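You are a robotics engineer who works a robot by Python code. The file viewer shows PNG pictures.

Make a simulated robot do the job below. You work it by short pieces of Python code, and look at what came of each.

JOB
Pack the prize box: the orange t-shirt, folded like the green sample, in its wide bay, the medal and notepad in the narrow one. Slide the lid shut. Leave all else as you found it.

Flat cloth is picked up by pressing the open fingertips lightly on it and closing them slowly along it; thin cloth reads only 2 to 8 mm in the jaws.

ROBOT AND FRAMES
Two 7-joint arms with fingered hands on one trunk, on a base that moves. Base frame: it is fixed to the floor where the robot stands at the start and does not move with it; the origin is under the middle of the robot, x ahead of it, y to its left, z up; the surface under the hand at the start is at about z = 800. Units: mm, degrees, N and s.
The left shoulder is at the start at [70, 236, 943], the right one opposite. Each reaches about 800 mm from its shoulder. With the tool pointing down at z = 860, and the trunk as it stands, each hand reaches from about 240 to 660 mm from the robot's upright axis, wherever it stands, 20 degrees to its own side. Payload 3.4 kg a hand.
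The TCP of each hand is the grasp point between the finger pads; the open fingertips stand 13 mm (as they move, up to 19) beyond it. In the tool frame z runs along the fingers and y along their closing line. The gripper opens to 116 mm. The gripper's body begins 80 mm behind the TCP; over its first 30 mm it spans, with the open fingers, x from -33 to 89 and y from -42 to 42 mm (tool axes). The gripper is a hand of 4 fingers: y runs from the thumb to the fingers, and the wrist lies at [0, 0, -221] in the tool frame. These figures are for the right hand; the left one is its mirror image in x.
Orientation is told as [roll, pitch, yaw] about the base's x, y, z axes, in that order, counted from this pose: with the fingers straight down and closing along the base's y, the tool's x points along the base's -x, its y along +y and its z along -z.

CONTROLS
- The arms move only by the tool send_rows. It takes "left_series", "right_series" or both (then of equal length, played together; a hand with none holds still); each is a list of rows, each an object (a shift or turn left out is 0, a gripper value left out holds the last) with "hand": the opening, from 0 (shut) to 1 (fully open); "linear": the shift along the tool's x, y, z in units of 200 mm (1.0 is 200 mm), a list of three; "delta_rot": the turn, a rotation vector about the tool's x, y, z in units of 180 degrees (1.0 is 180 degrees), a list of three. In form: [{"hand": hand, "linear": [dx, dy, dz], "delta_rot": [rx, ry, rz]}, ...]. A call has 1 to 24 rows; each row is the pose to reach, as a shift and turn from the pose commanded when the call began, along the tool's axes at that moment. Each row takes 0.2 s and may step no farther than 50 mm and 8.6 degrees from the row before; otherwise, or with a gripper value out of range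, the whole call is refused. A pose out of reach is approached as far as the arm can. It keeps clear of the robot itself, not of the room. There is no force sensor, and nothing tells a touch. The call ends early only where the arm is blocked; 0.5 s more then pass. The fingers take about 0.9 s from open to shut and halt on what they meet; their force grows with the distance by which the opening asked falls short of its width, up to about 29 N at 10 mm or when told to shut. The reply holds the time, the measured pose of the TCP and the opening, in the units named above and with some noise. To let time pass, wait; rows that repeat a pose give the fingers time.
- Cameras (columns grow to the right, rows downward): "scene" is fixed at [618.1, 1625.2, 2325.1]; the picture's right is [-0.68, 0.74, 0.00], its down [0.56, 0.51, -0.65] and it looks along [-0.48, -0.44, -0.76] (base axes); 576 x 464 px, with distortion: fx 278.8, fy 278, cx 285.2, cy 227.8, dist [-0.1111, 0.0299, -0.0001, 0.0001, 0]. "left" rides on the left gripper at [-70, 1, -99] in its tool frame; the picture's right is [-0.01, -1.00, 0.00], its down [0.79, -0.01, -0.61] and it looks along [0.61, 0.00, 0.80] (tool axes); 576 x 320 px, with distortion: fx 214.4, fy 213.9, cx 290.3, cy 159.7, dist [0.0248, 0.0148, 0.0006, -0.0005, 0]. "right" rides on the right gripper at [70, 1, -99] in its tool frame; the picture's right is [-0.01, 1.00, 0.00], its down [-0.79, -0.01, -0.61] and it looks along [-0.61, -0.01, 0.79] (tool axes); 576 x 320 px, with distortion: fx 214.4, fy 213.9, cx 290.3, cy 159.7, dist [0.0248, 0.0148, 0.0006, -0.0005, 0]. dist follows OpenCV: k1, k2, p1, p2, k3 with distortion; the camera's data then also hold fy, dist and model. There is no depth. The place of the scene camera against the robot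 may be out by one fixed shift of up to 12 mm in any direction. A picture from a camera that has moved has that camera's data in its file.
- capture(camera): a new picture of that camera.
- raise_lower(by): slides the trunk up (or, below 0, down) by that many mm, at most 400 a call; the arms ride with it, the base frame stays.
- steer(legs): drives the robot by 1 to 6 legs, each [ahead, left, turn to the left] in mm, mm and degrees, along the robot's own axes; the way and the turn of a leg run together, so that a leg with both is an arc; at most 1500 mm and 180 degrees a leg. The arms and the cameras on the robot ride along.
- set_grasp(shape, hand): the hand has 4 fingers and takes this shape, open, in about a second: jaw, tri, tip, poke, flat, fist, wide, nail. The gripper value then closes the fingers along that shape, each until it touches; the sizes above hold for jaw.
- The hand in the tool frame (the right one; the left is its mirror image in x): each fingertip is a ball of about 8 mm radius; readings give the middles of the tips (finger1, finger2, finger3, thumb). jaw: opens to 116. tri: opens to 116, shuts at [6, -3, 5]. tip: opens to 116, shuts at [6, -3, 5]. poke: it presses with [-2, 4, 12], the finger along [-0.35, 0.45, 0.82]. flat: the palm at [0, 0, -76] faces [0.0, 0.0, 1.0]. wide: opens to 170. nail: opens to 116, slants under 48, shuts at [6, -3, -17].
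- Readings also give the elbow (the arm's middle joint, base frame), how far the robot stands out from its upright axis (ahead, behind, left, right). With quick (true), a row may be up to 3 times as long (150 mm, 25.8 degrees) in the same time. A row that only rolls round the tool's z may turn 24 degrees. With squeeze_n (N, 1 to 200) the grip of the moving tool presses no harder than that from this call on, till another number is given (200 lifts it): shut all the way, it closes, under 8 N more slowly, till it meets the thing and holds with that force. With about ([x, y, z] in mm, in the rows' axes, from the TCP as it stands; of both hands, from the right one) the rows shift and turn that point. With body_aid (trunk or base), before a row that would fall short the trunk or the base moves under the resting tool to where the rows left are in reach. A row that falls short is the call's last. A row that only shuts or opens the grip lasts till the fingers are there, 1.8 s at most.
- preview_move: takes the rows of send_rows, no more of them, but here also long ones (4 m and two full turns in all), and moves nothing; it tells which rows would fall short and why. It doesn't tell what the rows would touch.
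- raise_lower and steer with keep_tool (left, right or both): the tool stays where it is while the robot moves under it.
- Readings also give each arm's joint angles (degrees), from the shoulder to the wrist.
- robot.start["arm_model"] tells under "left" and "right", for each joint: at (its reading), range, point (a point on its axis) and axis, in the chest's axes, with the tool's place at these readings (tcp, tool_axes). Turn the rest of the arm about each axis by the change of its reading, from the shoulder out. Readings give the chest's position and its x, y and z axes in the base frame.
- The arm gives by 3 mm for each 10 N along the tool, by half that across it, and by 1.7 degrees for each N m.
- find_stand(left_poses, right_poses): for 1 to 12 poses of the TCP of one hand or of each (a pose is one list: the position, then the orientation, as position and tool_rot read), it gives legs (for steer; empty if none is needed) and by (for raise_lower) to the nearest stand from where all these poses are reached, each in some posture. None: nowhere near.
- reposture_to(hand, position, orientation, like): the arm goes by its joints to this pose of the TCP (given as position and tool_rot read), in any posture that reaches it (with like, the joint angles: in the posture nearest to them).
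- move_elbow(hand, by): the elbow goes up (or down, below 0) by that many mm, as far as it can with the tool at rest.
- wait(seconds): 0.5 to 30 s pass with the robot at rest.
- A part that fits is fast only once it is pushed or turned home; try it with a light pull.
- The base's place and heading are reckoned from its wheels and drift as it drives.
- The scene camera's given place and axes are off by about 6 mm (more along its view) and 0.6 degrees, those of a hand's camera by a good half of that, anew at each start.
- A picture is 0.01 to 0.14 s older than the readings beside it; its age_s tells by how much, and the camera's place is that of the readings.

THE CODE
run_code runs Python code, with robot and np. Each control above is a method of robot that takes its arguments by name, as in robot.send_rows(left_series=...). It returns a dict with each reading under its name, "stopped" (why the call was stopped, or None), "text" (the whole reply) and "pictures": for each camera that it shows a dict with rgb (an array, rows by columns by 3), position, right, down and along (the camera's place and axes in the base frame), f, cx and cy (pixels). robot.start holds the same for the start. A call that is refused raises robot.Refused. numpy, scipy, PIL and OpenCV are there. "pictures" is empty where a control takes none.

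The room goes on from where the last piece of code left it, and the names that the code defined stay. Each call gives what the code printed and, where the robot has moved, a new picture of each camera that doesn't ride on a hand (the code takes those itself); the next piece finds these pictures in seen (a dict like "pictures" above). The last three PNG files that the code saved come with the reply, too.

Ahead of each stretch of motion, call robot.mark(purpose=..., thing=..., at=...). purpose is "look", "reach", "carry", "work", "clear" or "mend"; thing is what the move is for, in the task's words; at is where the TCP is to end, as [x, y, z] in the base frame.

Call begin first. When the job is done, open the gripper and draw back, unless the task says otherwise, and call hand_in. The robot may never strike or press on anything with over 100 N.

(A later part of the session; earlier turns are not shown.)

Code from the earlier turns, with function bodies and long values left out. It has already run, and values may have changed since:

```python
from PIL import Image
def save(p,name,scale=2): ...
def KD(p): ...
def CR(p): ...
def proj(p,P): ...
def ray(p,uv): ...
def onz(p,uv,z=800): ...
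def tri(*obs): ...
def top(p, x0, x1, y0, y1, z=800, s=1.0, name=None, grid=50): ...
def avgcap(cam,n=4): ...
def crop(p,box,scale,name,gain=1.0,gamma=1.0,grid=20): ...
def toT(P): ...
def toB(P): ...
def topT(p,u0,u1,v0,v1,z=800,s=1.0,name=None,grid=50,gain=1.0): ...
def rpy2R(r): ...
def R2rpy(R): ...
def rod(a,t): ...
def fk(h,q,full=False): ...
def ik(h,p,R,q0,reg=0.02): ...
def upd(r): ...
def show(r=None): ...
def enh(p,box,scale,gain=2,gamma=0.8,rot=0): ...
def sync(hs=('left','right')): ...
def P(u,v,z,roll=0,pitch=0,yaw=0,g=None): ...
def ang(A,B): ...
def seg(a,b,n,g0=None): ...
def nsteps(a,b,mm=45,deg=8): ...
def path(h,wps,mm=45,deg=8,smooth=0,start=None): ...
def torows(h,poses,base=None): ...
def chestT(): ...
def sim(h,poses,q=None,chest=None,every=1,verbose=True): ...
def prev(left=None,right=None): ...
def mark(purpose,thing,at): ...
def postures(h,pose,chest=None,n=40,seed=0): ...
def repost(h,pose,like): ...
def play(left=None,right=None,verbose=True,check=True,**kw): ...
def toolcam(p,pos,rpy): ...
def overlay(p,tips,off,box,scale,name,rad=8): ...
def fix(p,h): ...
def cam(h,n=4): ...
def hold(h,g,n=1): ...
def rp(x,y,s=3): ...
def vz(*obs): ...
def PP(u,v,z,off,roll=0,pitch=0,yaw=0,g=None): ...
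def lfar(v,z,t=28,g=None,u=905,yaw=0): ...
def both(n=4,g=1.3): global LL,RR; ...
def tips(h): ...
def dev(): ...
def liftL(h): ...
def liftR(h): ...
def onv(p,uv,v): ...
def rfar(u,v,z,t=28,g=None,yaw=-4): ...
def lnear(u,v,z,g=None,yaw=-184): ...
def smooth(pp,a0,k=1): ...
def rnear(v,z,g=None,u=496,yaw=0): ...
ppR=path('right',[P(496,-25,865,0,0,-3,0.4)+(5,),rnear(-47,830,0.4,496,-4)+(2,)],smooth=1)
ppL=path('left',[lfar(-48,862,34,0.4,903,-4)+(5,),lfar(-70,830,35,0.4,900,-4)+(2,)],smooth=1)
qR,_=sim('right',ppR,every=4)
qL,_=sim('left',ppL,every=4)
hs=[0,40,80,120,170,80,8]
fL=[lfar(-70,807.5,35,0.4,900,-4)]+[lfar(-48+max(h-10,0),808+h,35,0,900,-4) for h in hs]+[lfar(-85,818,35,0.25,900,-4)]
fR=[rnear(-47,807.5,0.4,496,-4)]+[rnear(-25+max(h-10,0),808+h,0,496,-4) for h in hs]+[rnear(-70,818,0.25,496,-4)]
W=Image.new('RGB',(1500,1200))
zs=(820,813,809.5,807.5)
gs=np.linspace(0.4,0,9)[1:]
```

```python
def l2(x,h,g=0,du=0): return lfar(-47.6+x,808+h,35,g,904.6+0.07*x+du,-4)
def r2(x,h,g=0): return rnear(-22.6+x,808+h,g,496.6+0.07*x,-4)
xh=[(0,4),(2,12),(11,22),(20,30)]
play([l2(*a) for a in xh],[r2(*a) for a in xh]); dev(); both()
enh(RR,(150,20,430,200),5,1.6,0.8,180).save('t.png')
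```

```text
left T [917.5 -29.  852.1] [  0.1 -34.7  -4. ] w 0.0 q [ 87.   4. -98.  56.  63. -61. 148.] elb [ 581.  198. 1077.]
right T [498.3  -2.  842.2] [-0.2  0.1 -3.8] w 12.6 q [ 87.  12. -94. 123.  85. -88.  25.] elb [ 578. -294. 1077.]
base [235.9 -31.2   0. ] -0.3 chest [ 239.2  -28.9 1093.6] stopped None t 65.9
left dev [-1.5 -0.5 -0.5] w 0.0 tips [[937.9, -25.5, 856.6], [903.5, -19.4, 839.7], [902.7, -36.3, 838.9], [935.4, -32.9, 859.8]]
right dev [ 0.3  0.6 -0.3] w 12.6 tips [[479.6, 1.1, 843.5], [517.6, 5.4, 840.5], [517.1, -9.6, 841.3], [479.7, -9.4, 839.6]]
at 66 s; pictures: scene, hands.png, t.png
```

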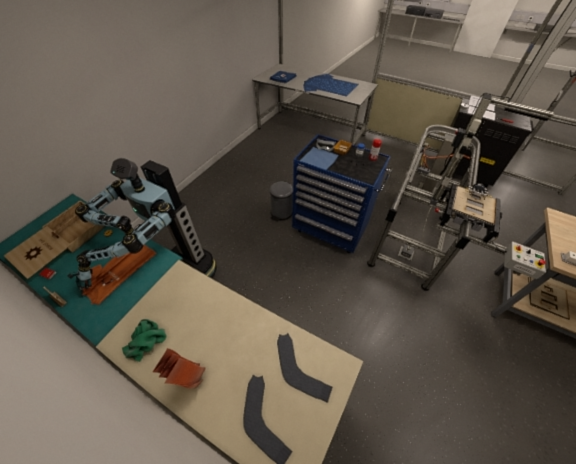

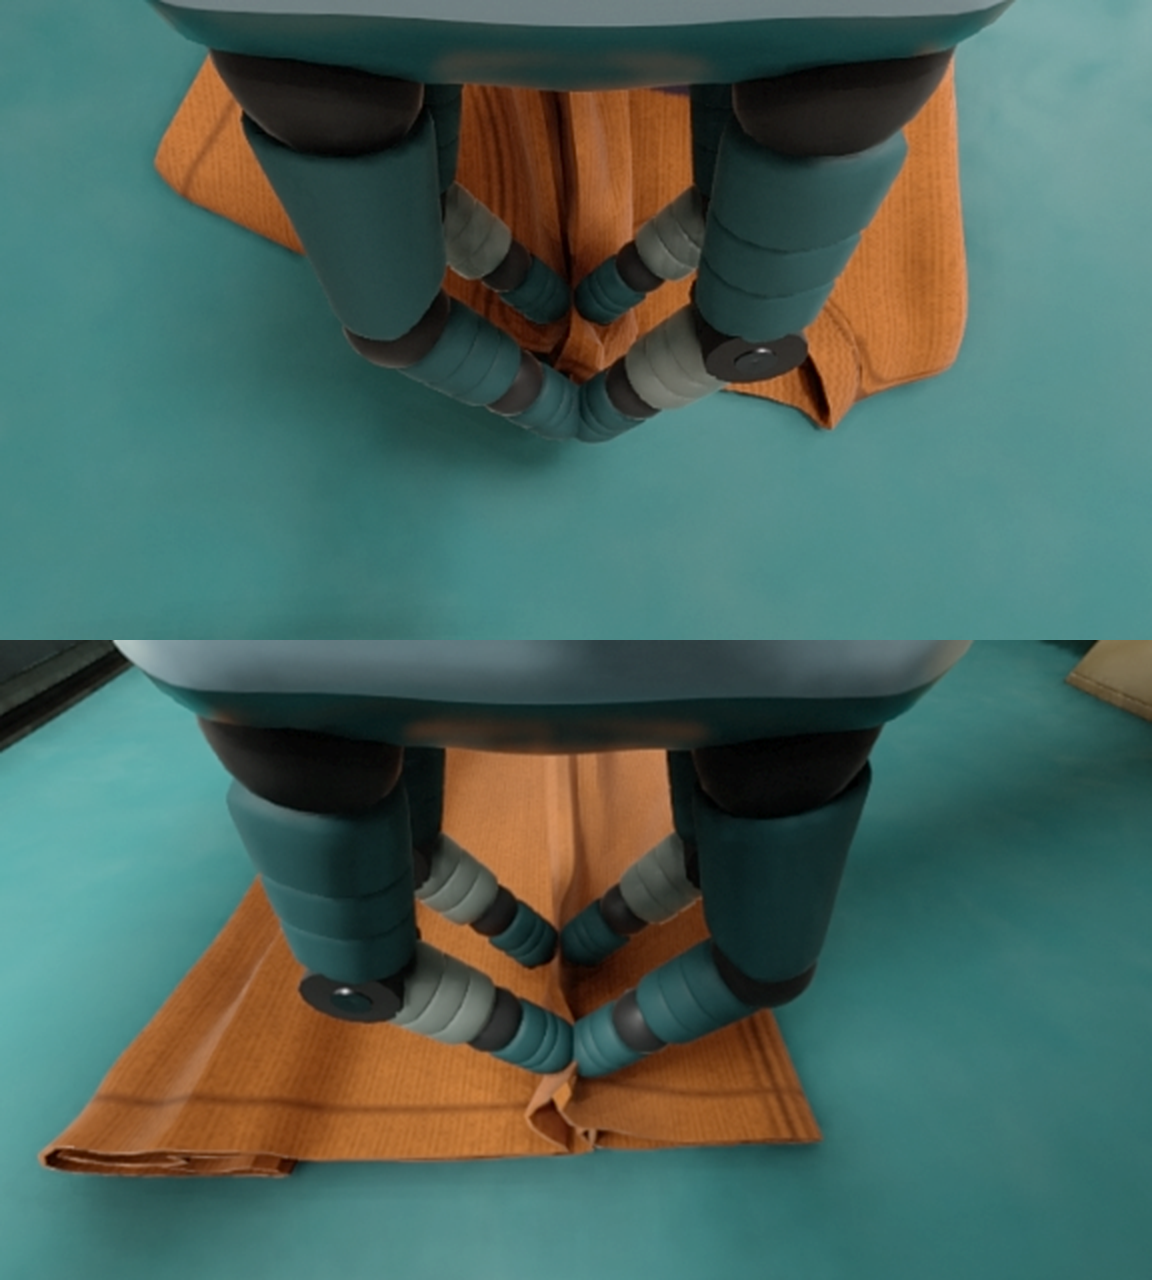

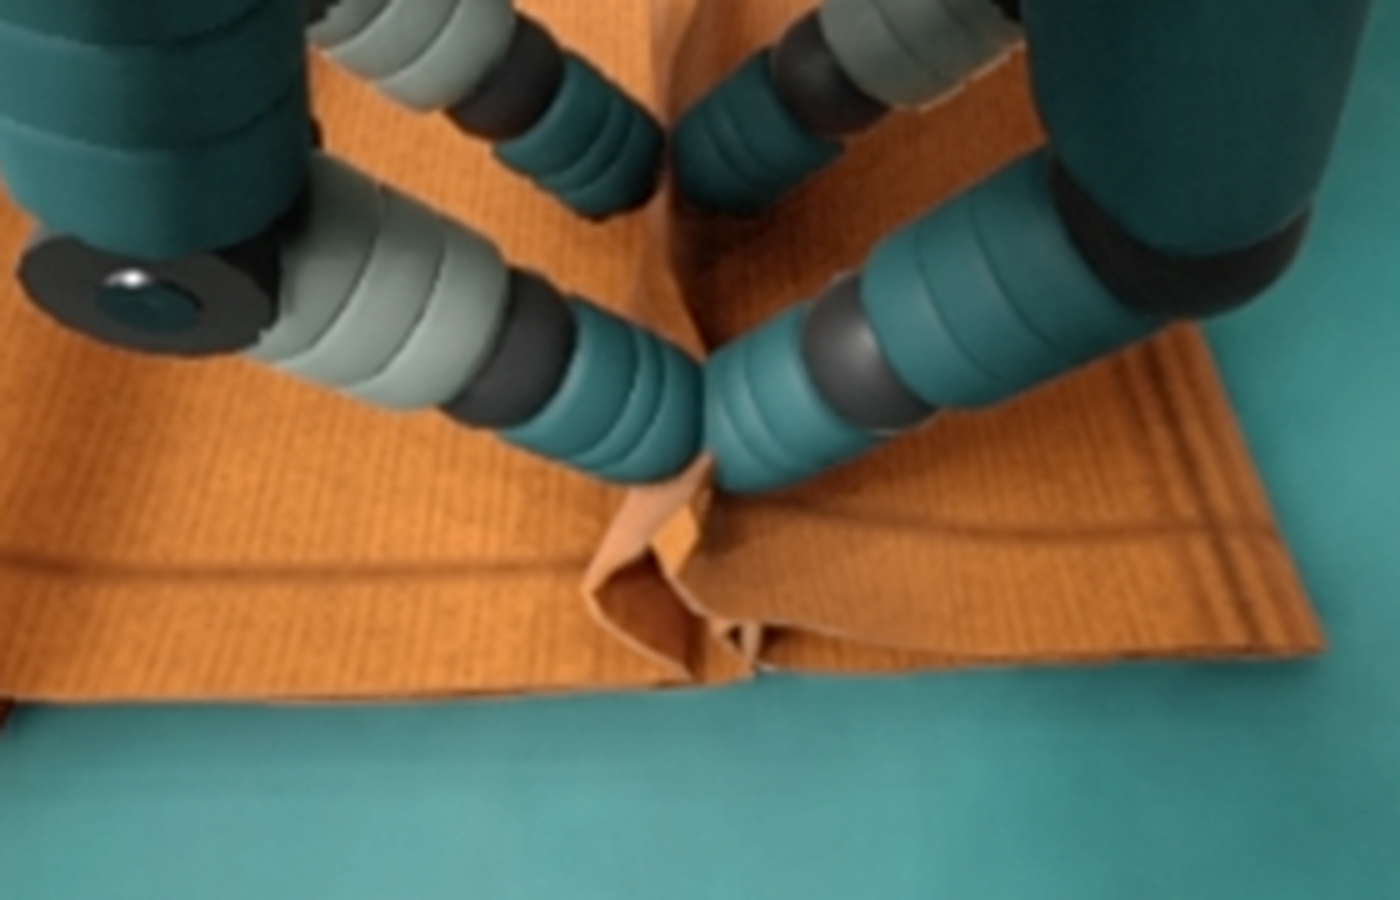

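```python
mark('mend','orange t-shirt',(495,-47,812))
xh=[(11,20),(3,10),(0,3),(0,0.5)]
pL=[l2(x,max(h,3)) for x,h in xh]; pR=[r2(*a) for a in xh]
pR+=[rnear(-22.6-g*56,808.6,g,496.6-4*g,-4) for g in(0.08,0.16,0.24,0.32,0.4)]
pR+=[rnear(-46,814,0.45,494,-4),rnear(-47,815,0.55,493,-4)]
play(pL,pR); dev(); both()
enh(RR,(100,20,480,200),4,1.6,0.8,180).save('t.png')
```

```text
left T [915.5 -48.7 825.5] [  0.1 -34.6  -4. ] w 0.0 q [  85.   -1. -100.   50.   62.  -58.  148.] elb [ 578.  174. 1065.]
right T [493.9 -46.6 818.9] [ 0.   0.1 -3.8] w 67.2 q [ 85.  22. -98. 131.  80. -86.  24.] elb [ 569. -339. 1069.]
base [235.9 -31.2   0. ] -0.3 chest [ 239.   -29.3 1095. ] stopped None t 69.0
left dev [-2.  -0.2 -0.1] w 0.0 tips [[935.9, -45.2, 830.0], [901.5, -39.1, 813.1], [900.7, -56.1, 812.4], [933.5, -52.7, 833.2]]
right dev [ 0.9  0.4 -0.6] w 67.2 tips [[477.5, -1.8, 814.7], [515.7, -5.1, 815.0], [509.9, -88.8, 814.3], [473.2, -87.6, 813.8]]
at 69 s; pictures: scene, hands.png, t.png
```

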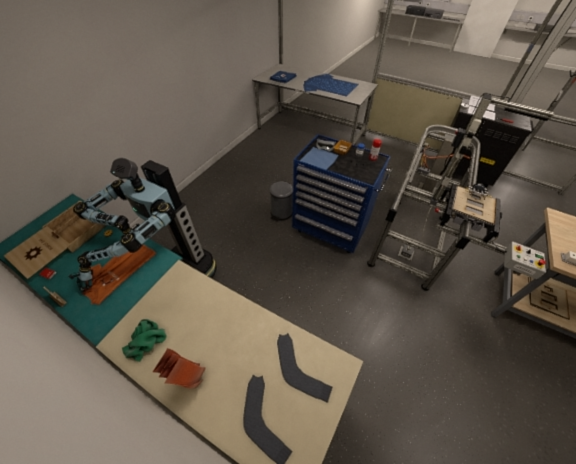

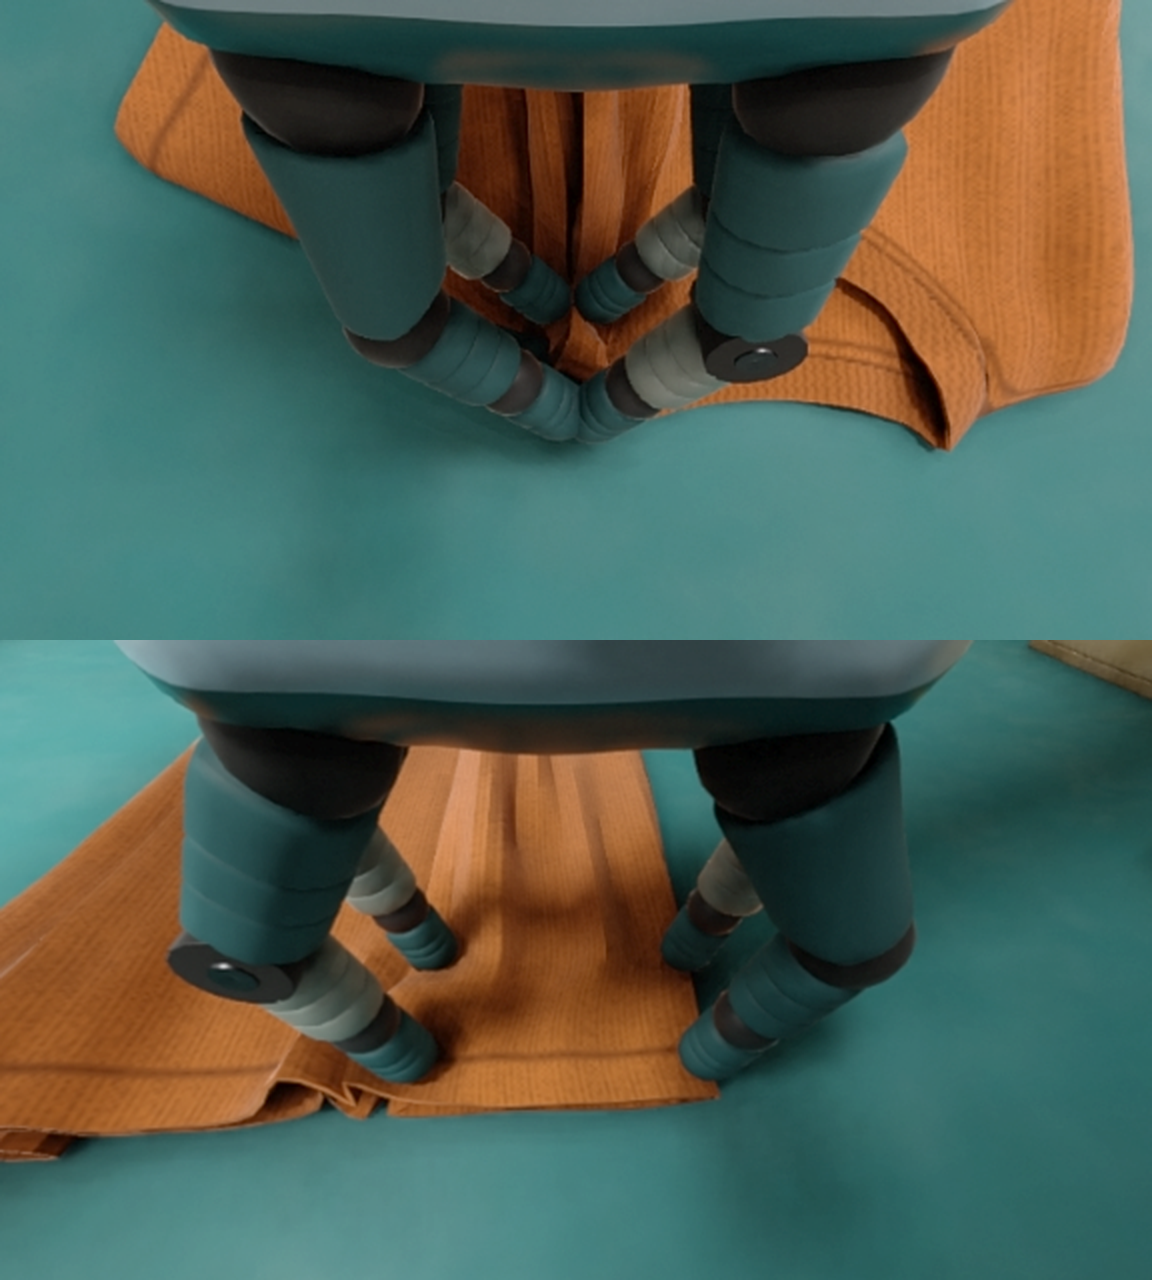

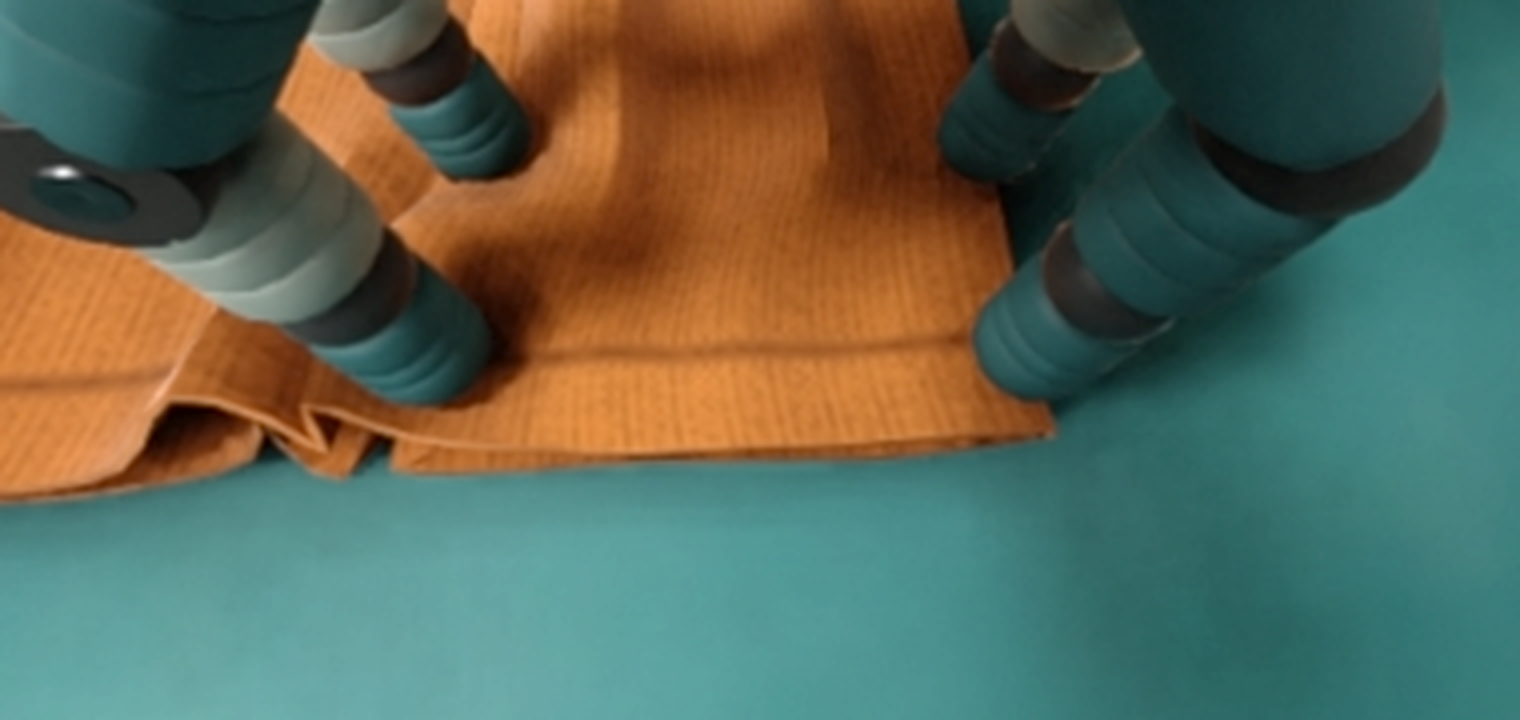

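```python
pR=[rnear(-50,815,0.38,494,-4),rnear(-52,814,0.2,494,-4),rnear(-52,810,0.2,494,-4),rnear(-52,807,0.2,494,-4)]
pR+=[rnear(-52-d,807,0.2,494-0.07*d,-4) for d in(6,14,22,30,37,41)]
pR+=[rnear(-93,812,0.2,492,-4),rnear(-86,820,0.3,493,-4),rnear(-64,822,0.45,494,-4),rnear(-47,818,0.55,494,-4)]
play(right=pR); dev(); both()
topT(RR,420,620,-170,170,z=803,s=4,gain=1.4,grid=20,name='t.png')
```

```text
left T [915.5 -48.9 825.6] [  0.1 -34.7  -4. ] w 0.0 q [  85.   -1. -100.   50.   62.  -58.  148.] elb [ 578.  174. 1063.]
right T [494.1 -46.5 822. ] [-0.2  0.1 -3.8] w 63.6 q [ 87.  21. -98. 131.  82. -86.  24.] elb [ 570. -339. 1073.]
base [235.9 -31.2   0. ] -0.3 chest [ 239.   -29.3 1091.9] stopped None t 72.8
left dev [-2.1 -0.4  0. ] w 0.0 tips [[935.9, -45.4, 830.1], [901.5, -39.3, 813.2], [900.7, -56.3, 812.4], [933.4, -52.9, 833.3]]
right dev [ 0.1  0.5 -0.5] w 63.6 tips [[477.9, -6.6, 816.9], [516.0, -8.7, 816.8], [510.9, -86.8, 817.1], [472.9, -85.5, 816.8]]
at 73 s; pictures: scene, hands.png, t.png
```

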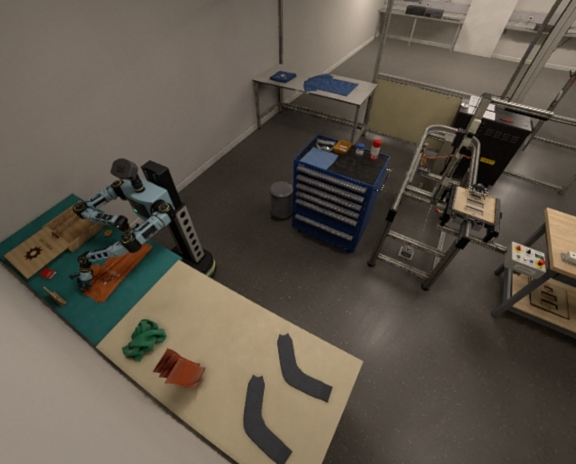

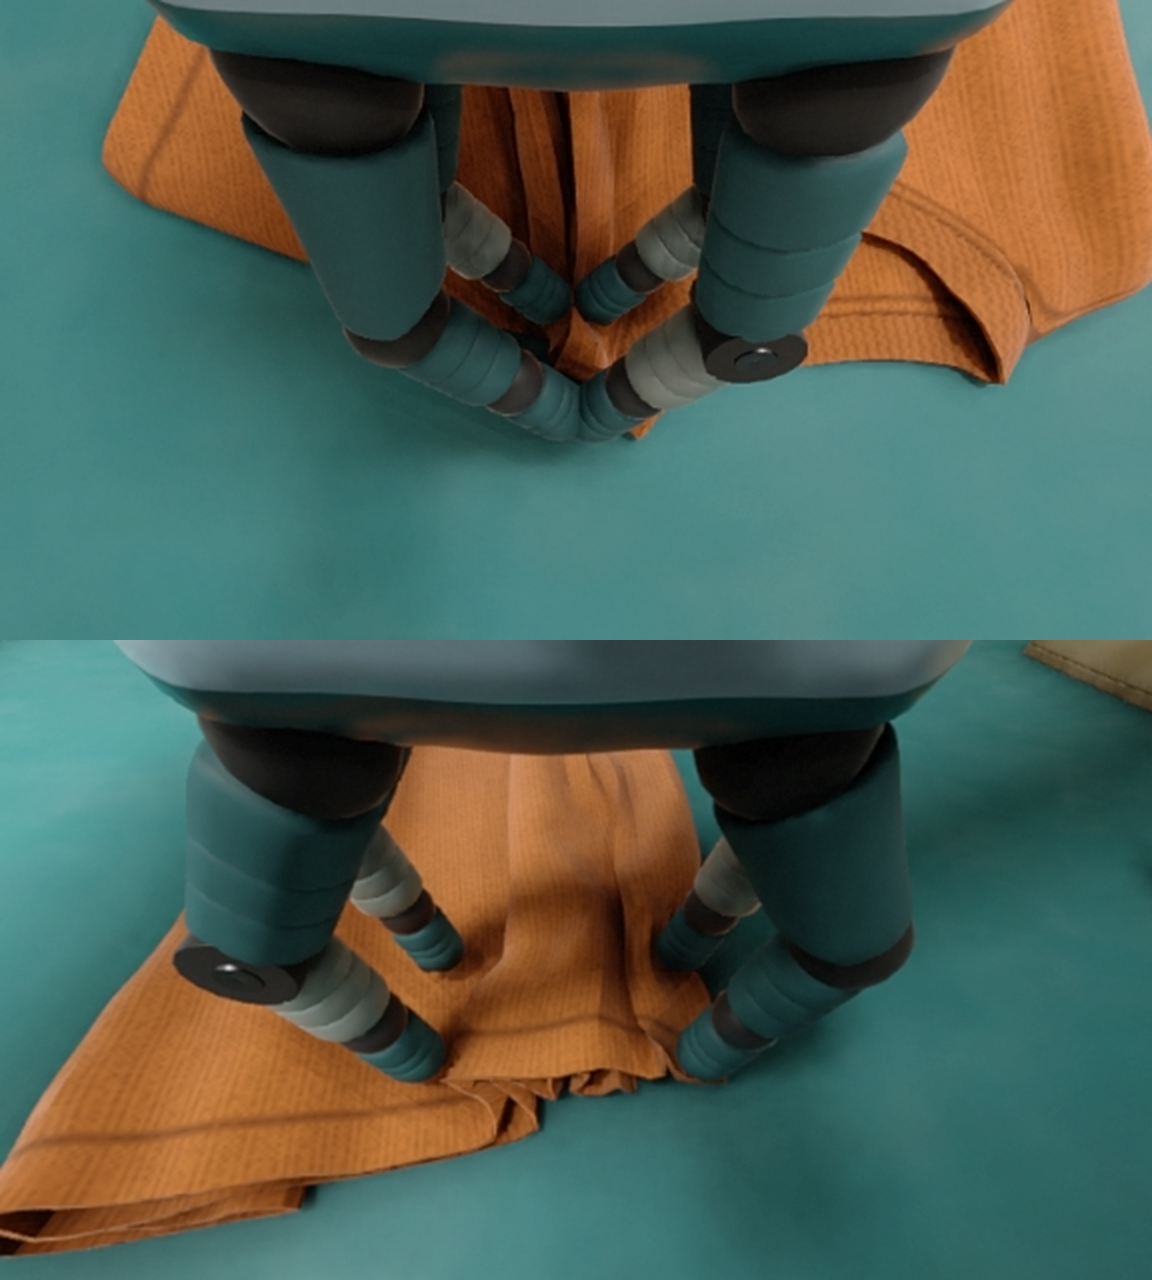

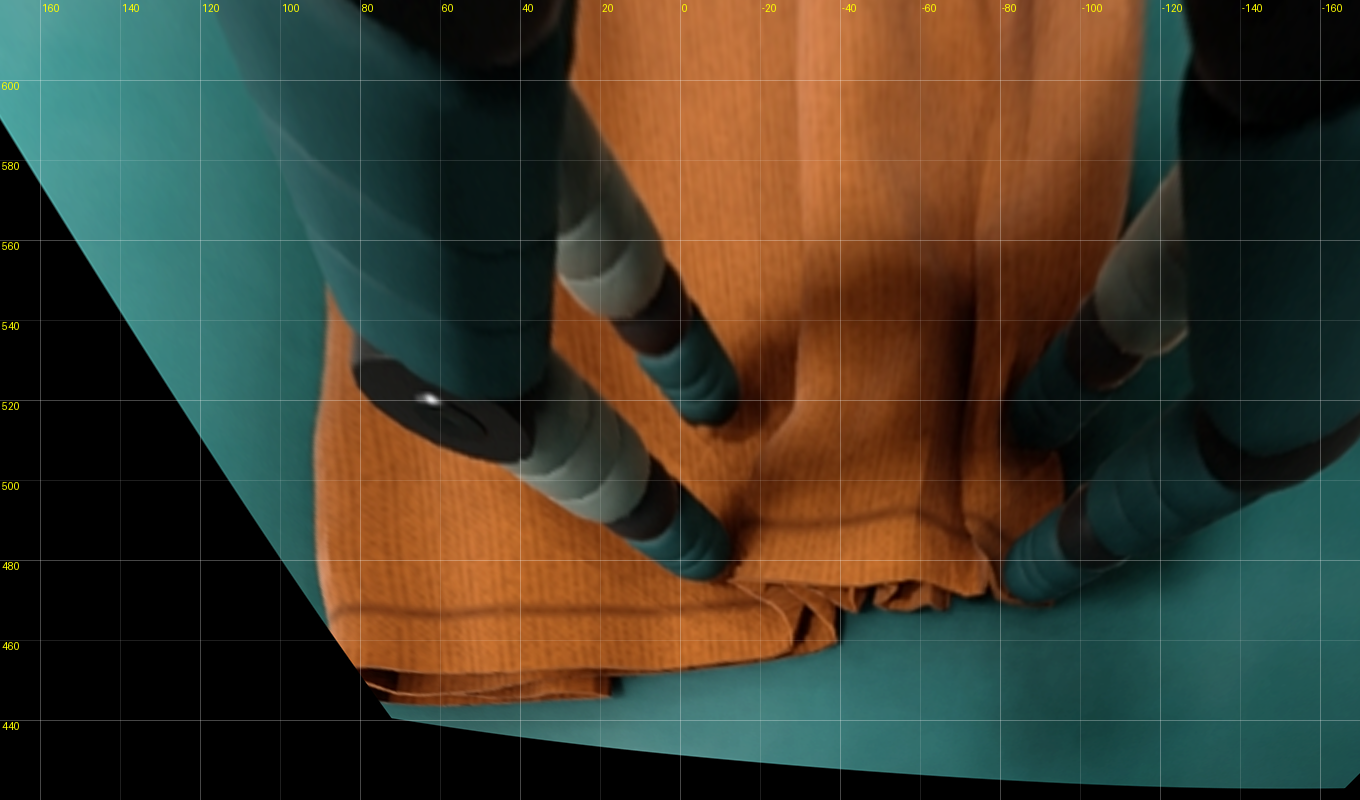

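```python
enh(RR,(190,40,420,200),7,1.7,0.8,180).save('t.png')
SS=cam('scene',8); topT(SS,400,1000,-320,200,z=803,s=2,gain=1.8,grid=50,name='s.png')
```

```text
at 73 s; pictures: t.png, s.png
```

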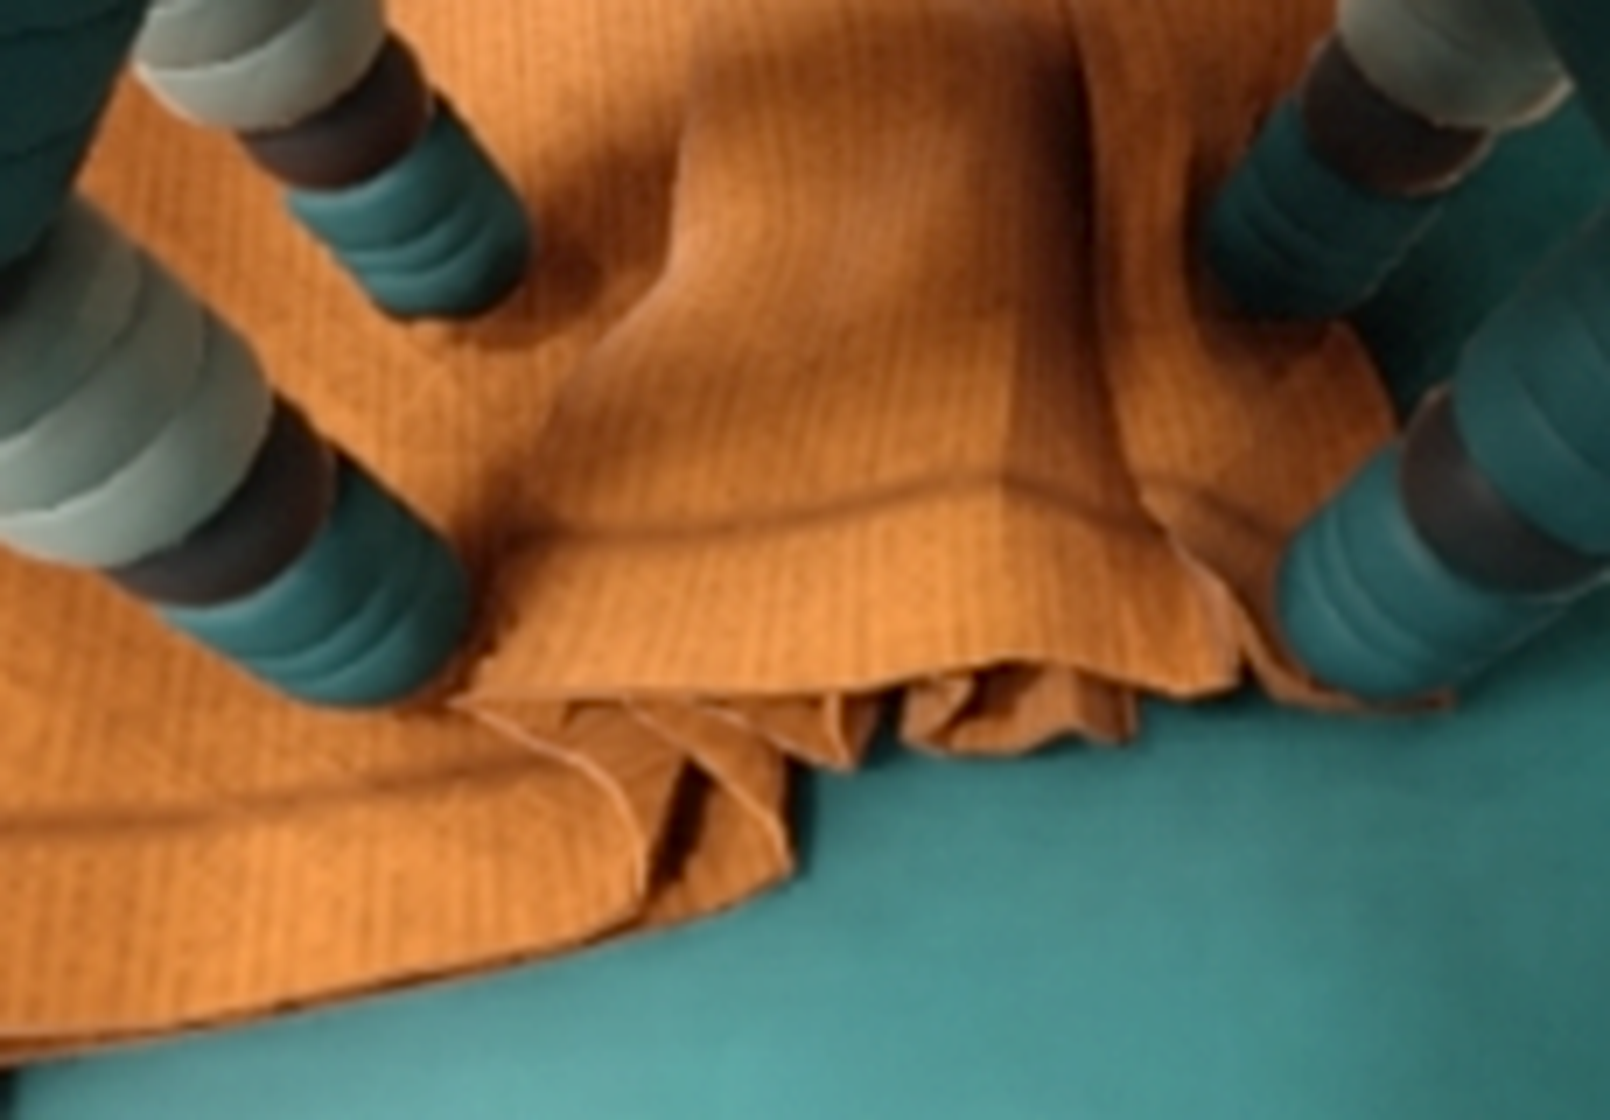

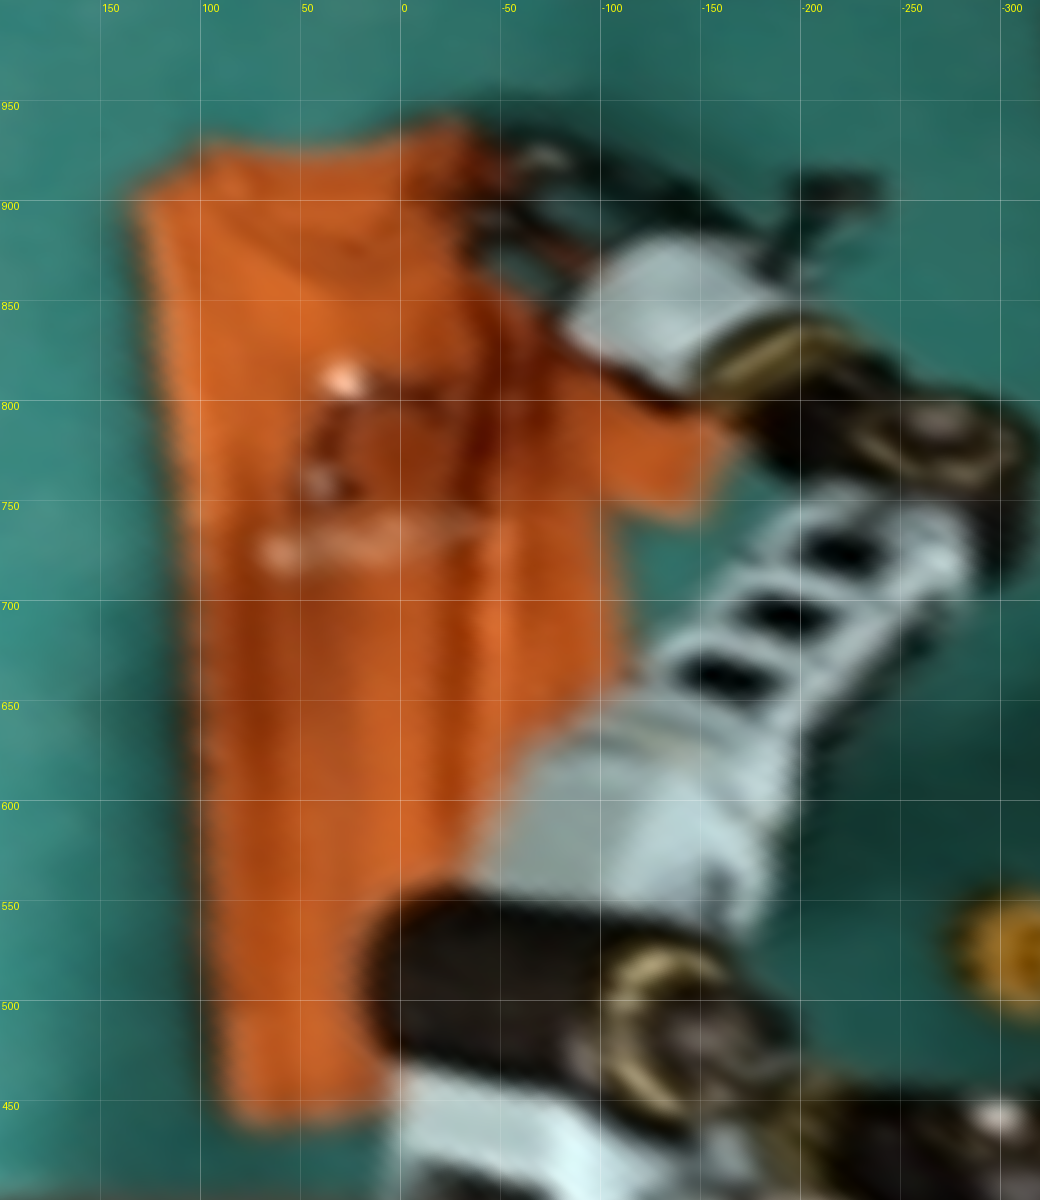

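```python
mark('mend','orange t-shirt',(503,-92,812))
pR=[rnear(-48,828,0.55,495,-3),rnear(-55,838,0.5,497,-2),rnear(-80,838,0.42,501,0),rnear(-92,828,0.38,503,0),rnear(-93,816,0.38,503,0)]
play(right=pR); dev(); both()
topT(RR,420,620,-170,170,z=806,s=4,gain=1.4,grid=20,name='t.png')
```

```text
left T [915.5 -48.9 825.4] [  0.1 -34.6  -4. ] w 0.0 q [  85.   -1. -100.   50.   62.  -58.  148.] elb [ 578.  175. 1063.]
right T [503.4 -93.3 820.5] [ 0.   0.1 -0.2] w 44.0 q [ 87.  33. -98. 137.  80. -85.  14.] elb [ 548. -392. 1073.]
base [235.9 -31.2   0. ] -0.3 chest [ 238.9  -29.6 1091.9] stopped None t 74.3
left dev [-2.1 -0.4 -0.2] w 0.0 tips [[935.9, -45.4, 829.9], [901.5, -39.3, 813.0], [900.7, -56.3, 812.3], [933.4, -52.9, 833.1]]
right dev [ 0.4 -0.3 -0. ] w 44.0 tips [[484.8, -63.2, 815.7], [522.0, -63.3, 815.4], [522.9, -121.8, 815.6], [485.3, -123.6, 816.5]]
at 74 s; pictures: scene, hands.png, t.png
```

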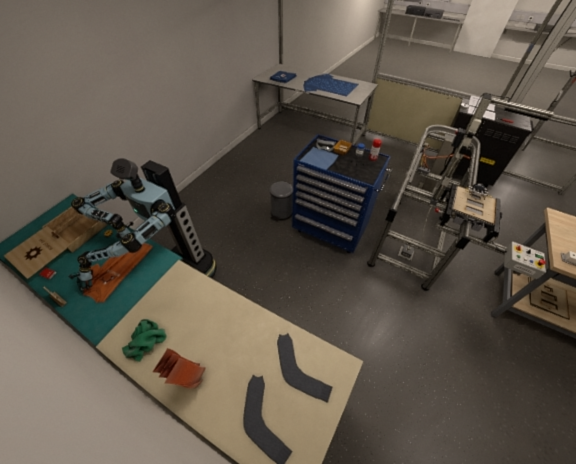

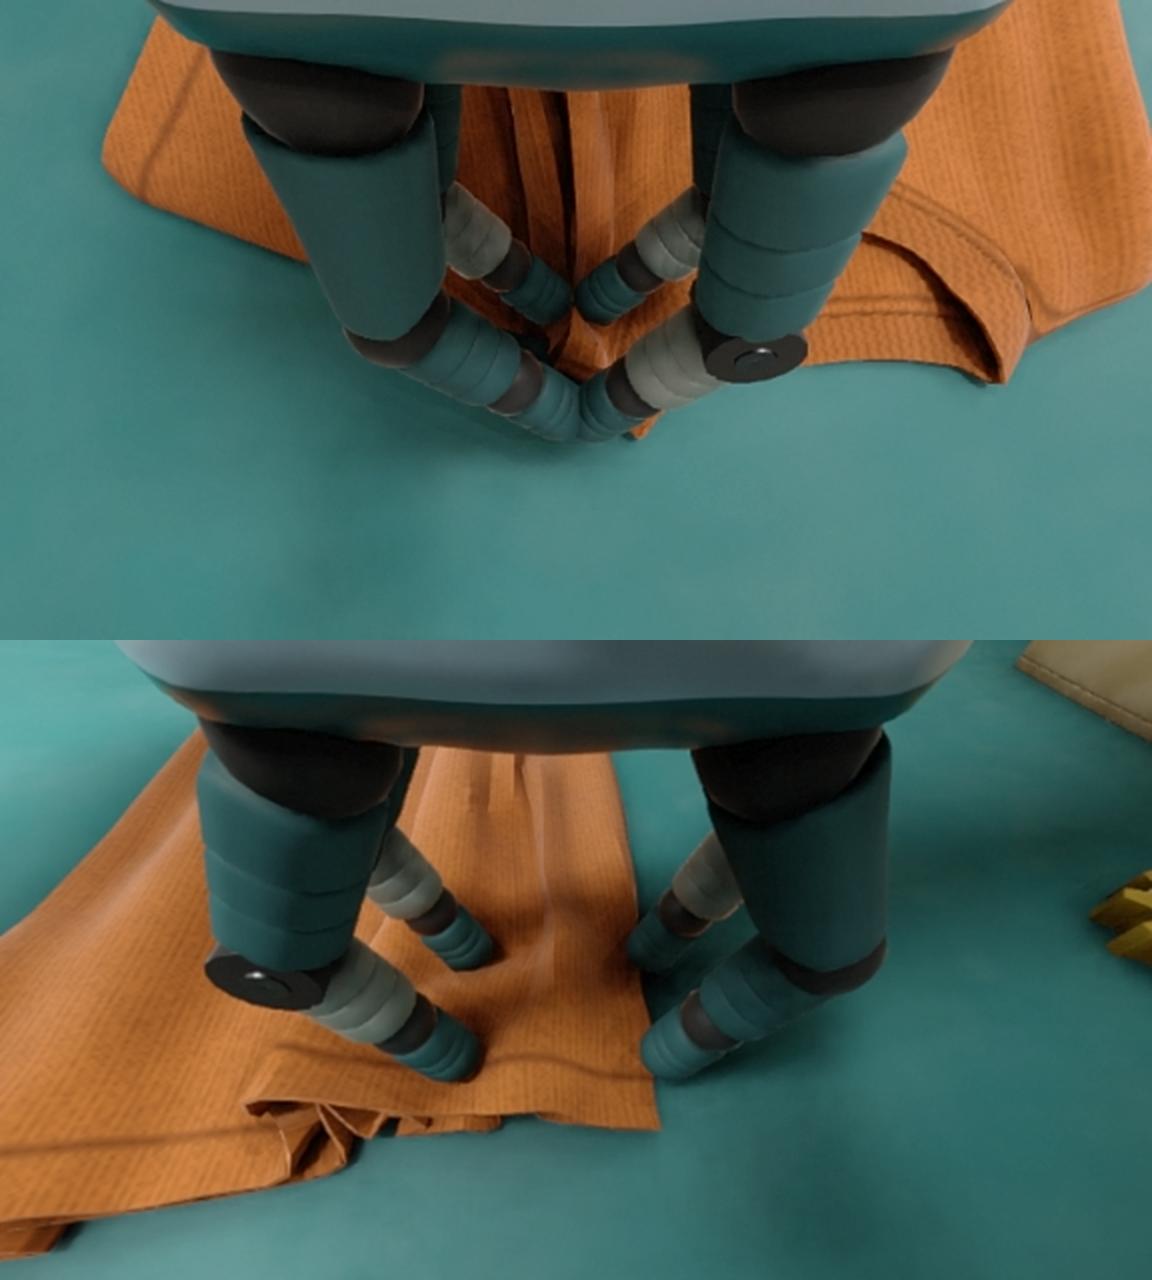

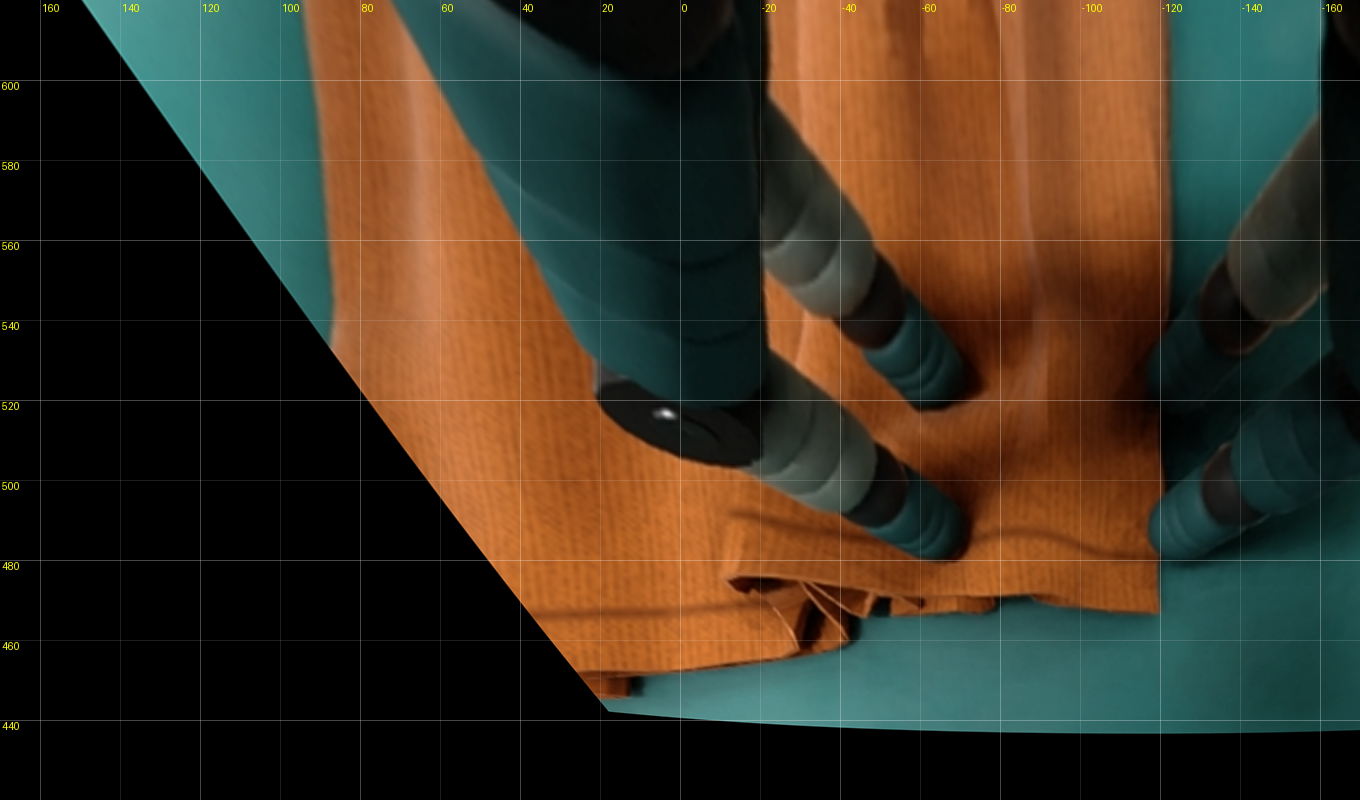

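```python
mark('mend','orange t-shirt',(510,-175,812))
pR=[rnear(-94,826,0.38,503,0),rnear(-98,829,0.22,502,2),rnear(-102,826,0.08,501,4),rnear(-102,815,0.08,501,5),rnear(-102,809,0.08,501,5),rnear(-102,806.8,0.08,501,5)]
pR+=[rnear(-102-d,806.8,0.08,501+0.12*d,5) for d in(6,15,26,38,50,61,70,75)]
pR+=[rnear(-177,815,0.08,510,5),rnear(-177,835,0.08,510,5),rnear(-160,850,0.2,508,5),rnear(-125,850,0.38,503,5),rnear(-108,845,0.5,500,5)]
play(right=pR); dev(); both()
topT(RR,420,700,-220,120,z=804,s=4,gain=1.4,grid=20,name='t.png')
SS=cam('scene',8); topT(SS,400,1000,-320,200,z=803,s=2,gain=1.8,grid=50,name='s.png')
```

```text
NOT SENT (from row 0 ): right hand would fall short: row 14, 15, 16, 17 (row 14: joint 4 at its end (1 is at the shoulder); short by 6.0 mm and 0.0 degrees; another posture of the arm reaches the last pose; with body_aid the robot looks for a place from which the rows are in reach)
right fingertips at the last pose, as now bent (base frame): [[484.0, 29.0, 844.0], [521.0, 41.0, 844.0], [539.0, -15.0, 844.0], [504.0, -27.0, 845.0]]
Traceback (most recent call last):
  File "code47", line 6, in <module>
    play(right=pR); dev(); both()
    ~~~~^^^^^^^^^^
  File "code14", line 15, in play
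    print('NOT SENT (from row',i,'):',t); raise RuntimeError('preview')
                                          ^^^^^^^^^^^^^^^^^^^^^^^^^^^^^
RuntimeError: preview
at 74 s; pictures: scene
```

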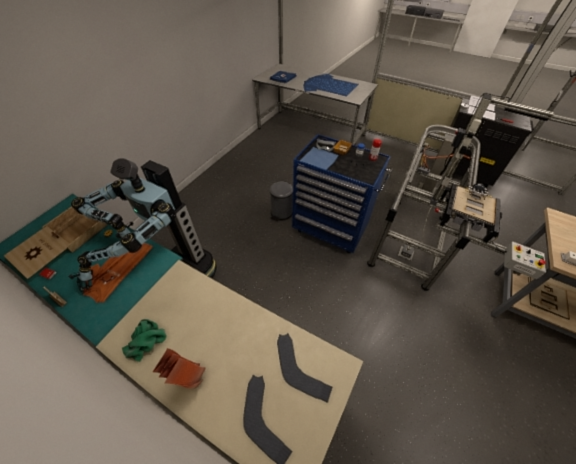

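```python
def rn(v,z,g,u,yaw=5,roll=0): return PP(u,v,z,(0,0,4.5),roll,0,yaw,g)
pR=[rn(-94,826,0.38,503,0),rn(-98,829,0.22,502,2,-3),rn(-102,826,0.08,501,4,-6),rn(-103,816,0.08,501,5,-9),rn(-103,811,0.08,501,5,-9),rn(-103,808.3,0.08,501,5,-9)]
pR+=[rn(-103-d,808.3,0.08,501+0.12*d,5,-9) for d in(6,15,26,38,50,61,70,75)]
pR+=[rn(-178,817,0.08,510,5,-10),rn(-177,836,0.08,511,5,-12),rn(-160,850,0.2,509,5,-9),rn(-125,850,0.38,505,5,-3),rn(-108,845,0.5,502,5,0)]
play(right=pR); dev(); both()
topT(RR,420,700,-220,120,z=804,s=4,gain=1.4,grid=20,name='t.png')
SS=cam('scene',8); topT(SS,400,1000,-320,200,z=803,s=2,gain=1.8,grid=50,name='s.png')
```

```text
left T [915.5 -49.1 825.4] [  0.1 -34.6  -4. ] w 0.0 q [  85.   -1. -100.   50.   62.  -58.  148.] elb [ 578.  174. 1065.]
right T [ 501.9 -107.8  849.2] [-0.3 -0.1  4.9] w 57.4 q [ 91.  37. -96. 140.  86. -86.   9.] elb [ 541. -407. 1097.]
base [235.9 -31.2   0. ] -0.3 chest [ 238.9  -29.7 1094.9] stopped None t 78.6
left dev [-2.  -0.6 -0.2] w 0.0 tips [[935.9, -45.6, 829.9], [901.5, -39.5, 813.0], [900.7, -56.5, 812.3], [933.5, -53.1, 833.1]]
right dev [-0.1  0.2 -0.3] w 57.4 tips [[479.7, -72.8, 843.4], [517.8, -69.3, 844.1], [523.9, -143.0, 844.8], [487.3, -145.5, 844.9]]
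at 79 s; pictures: scene, hands.png, t.png, s.png
```

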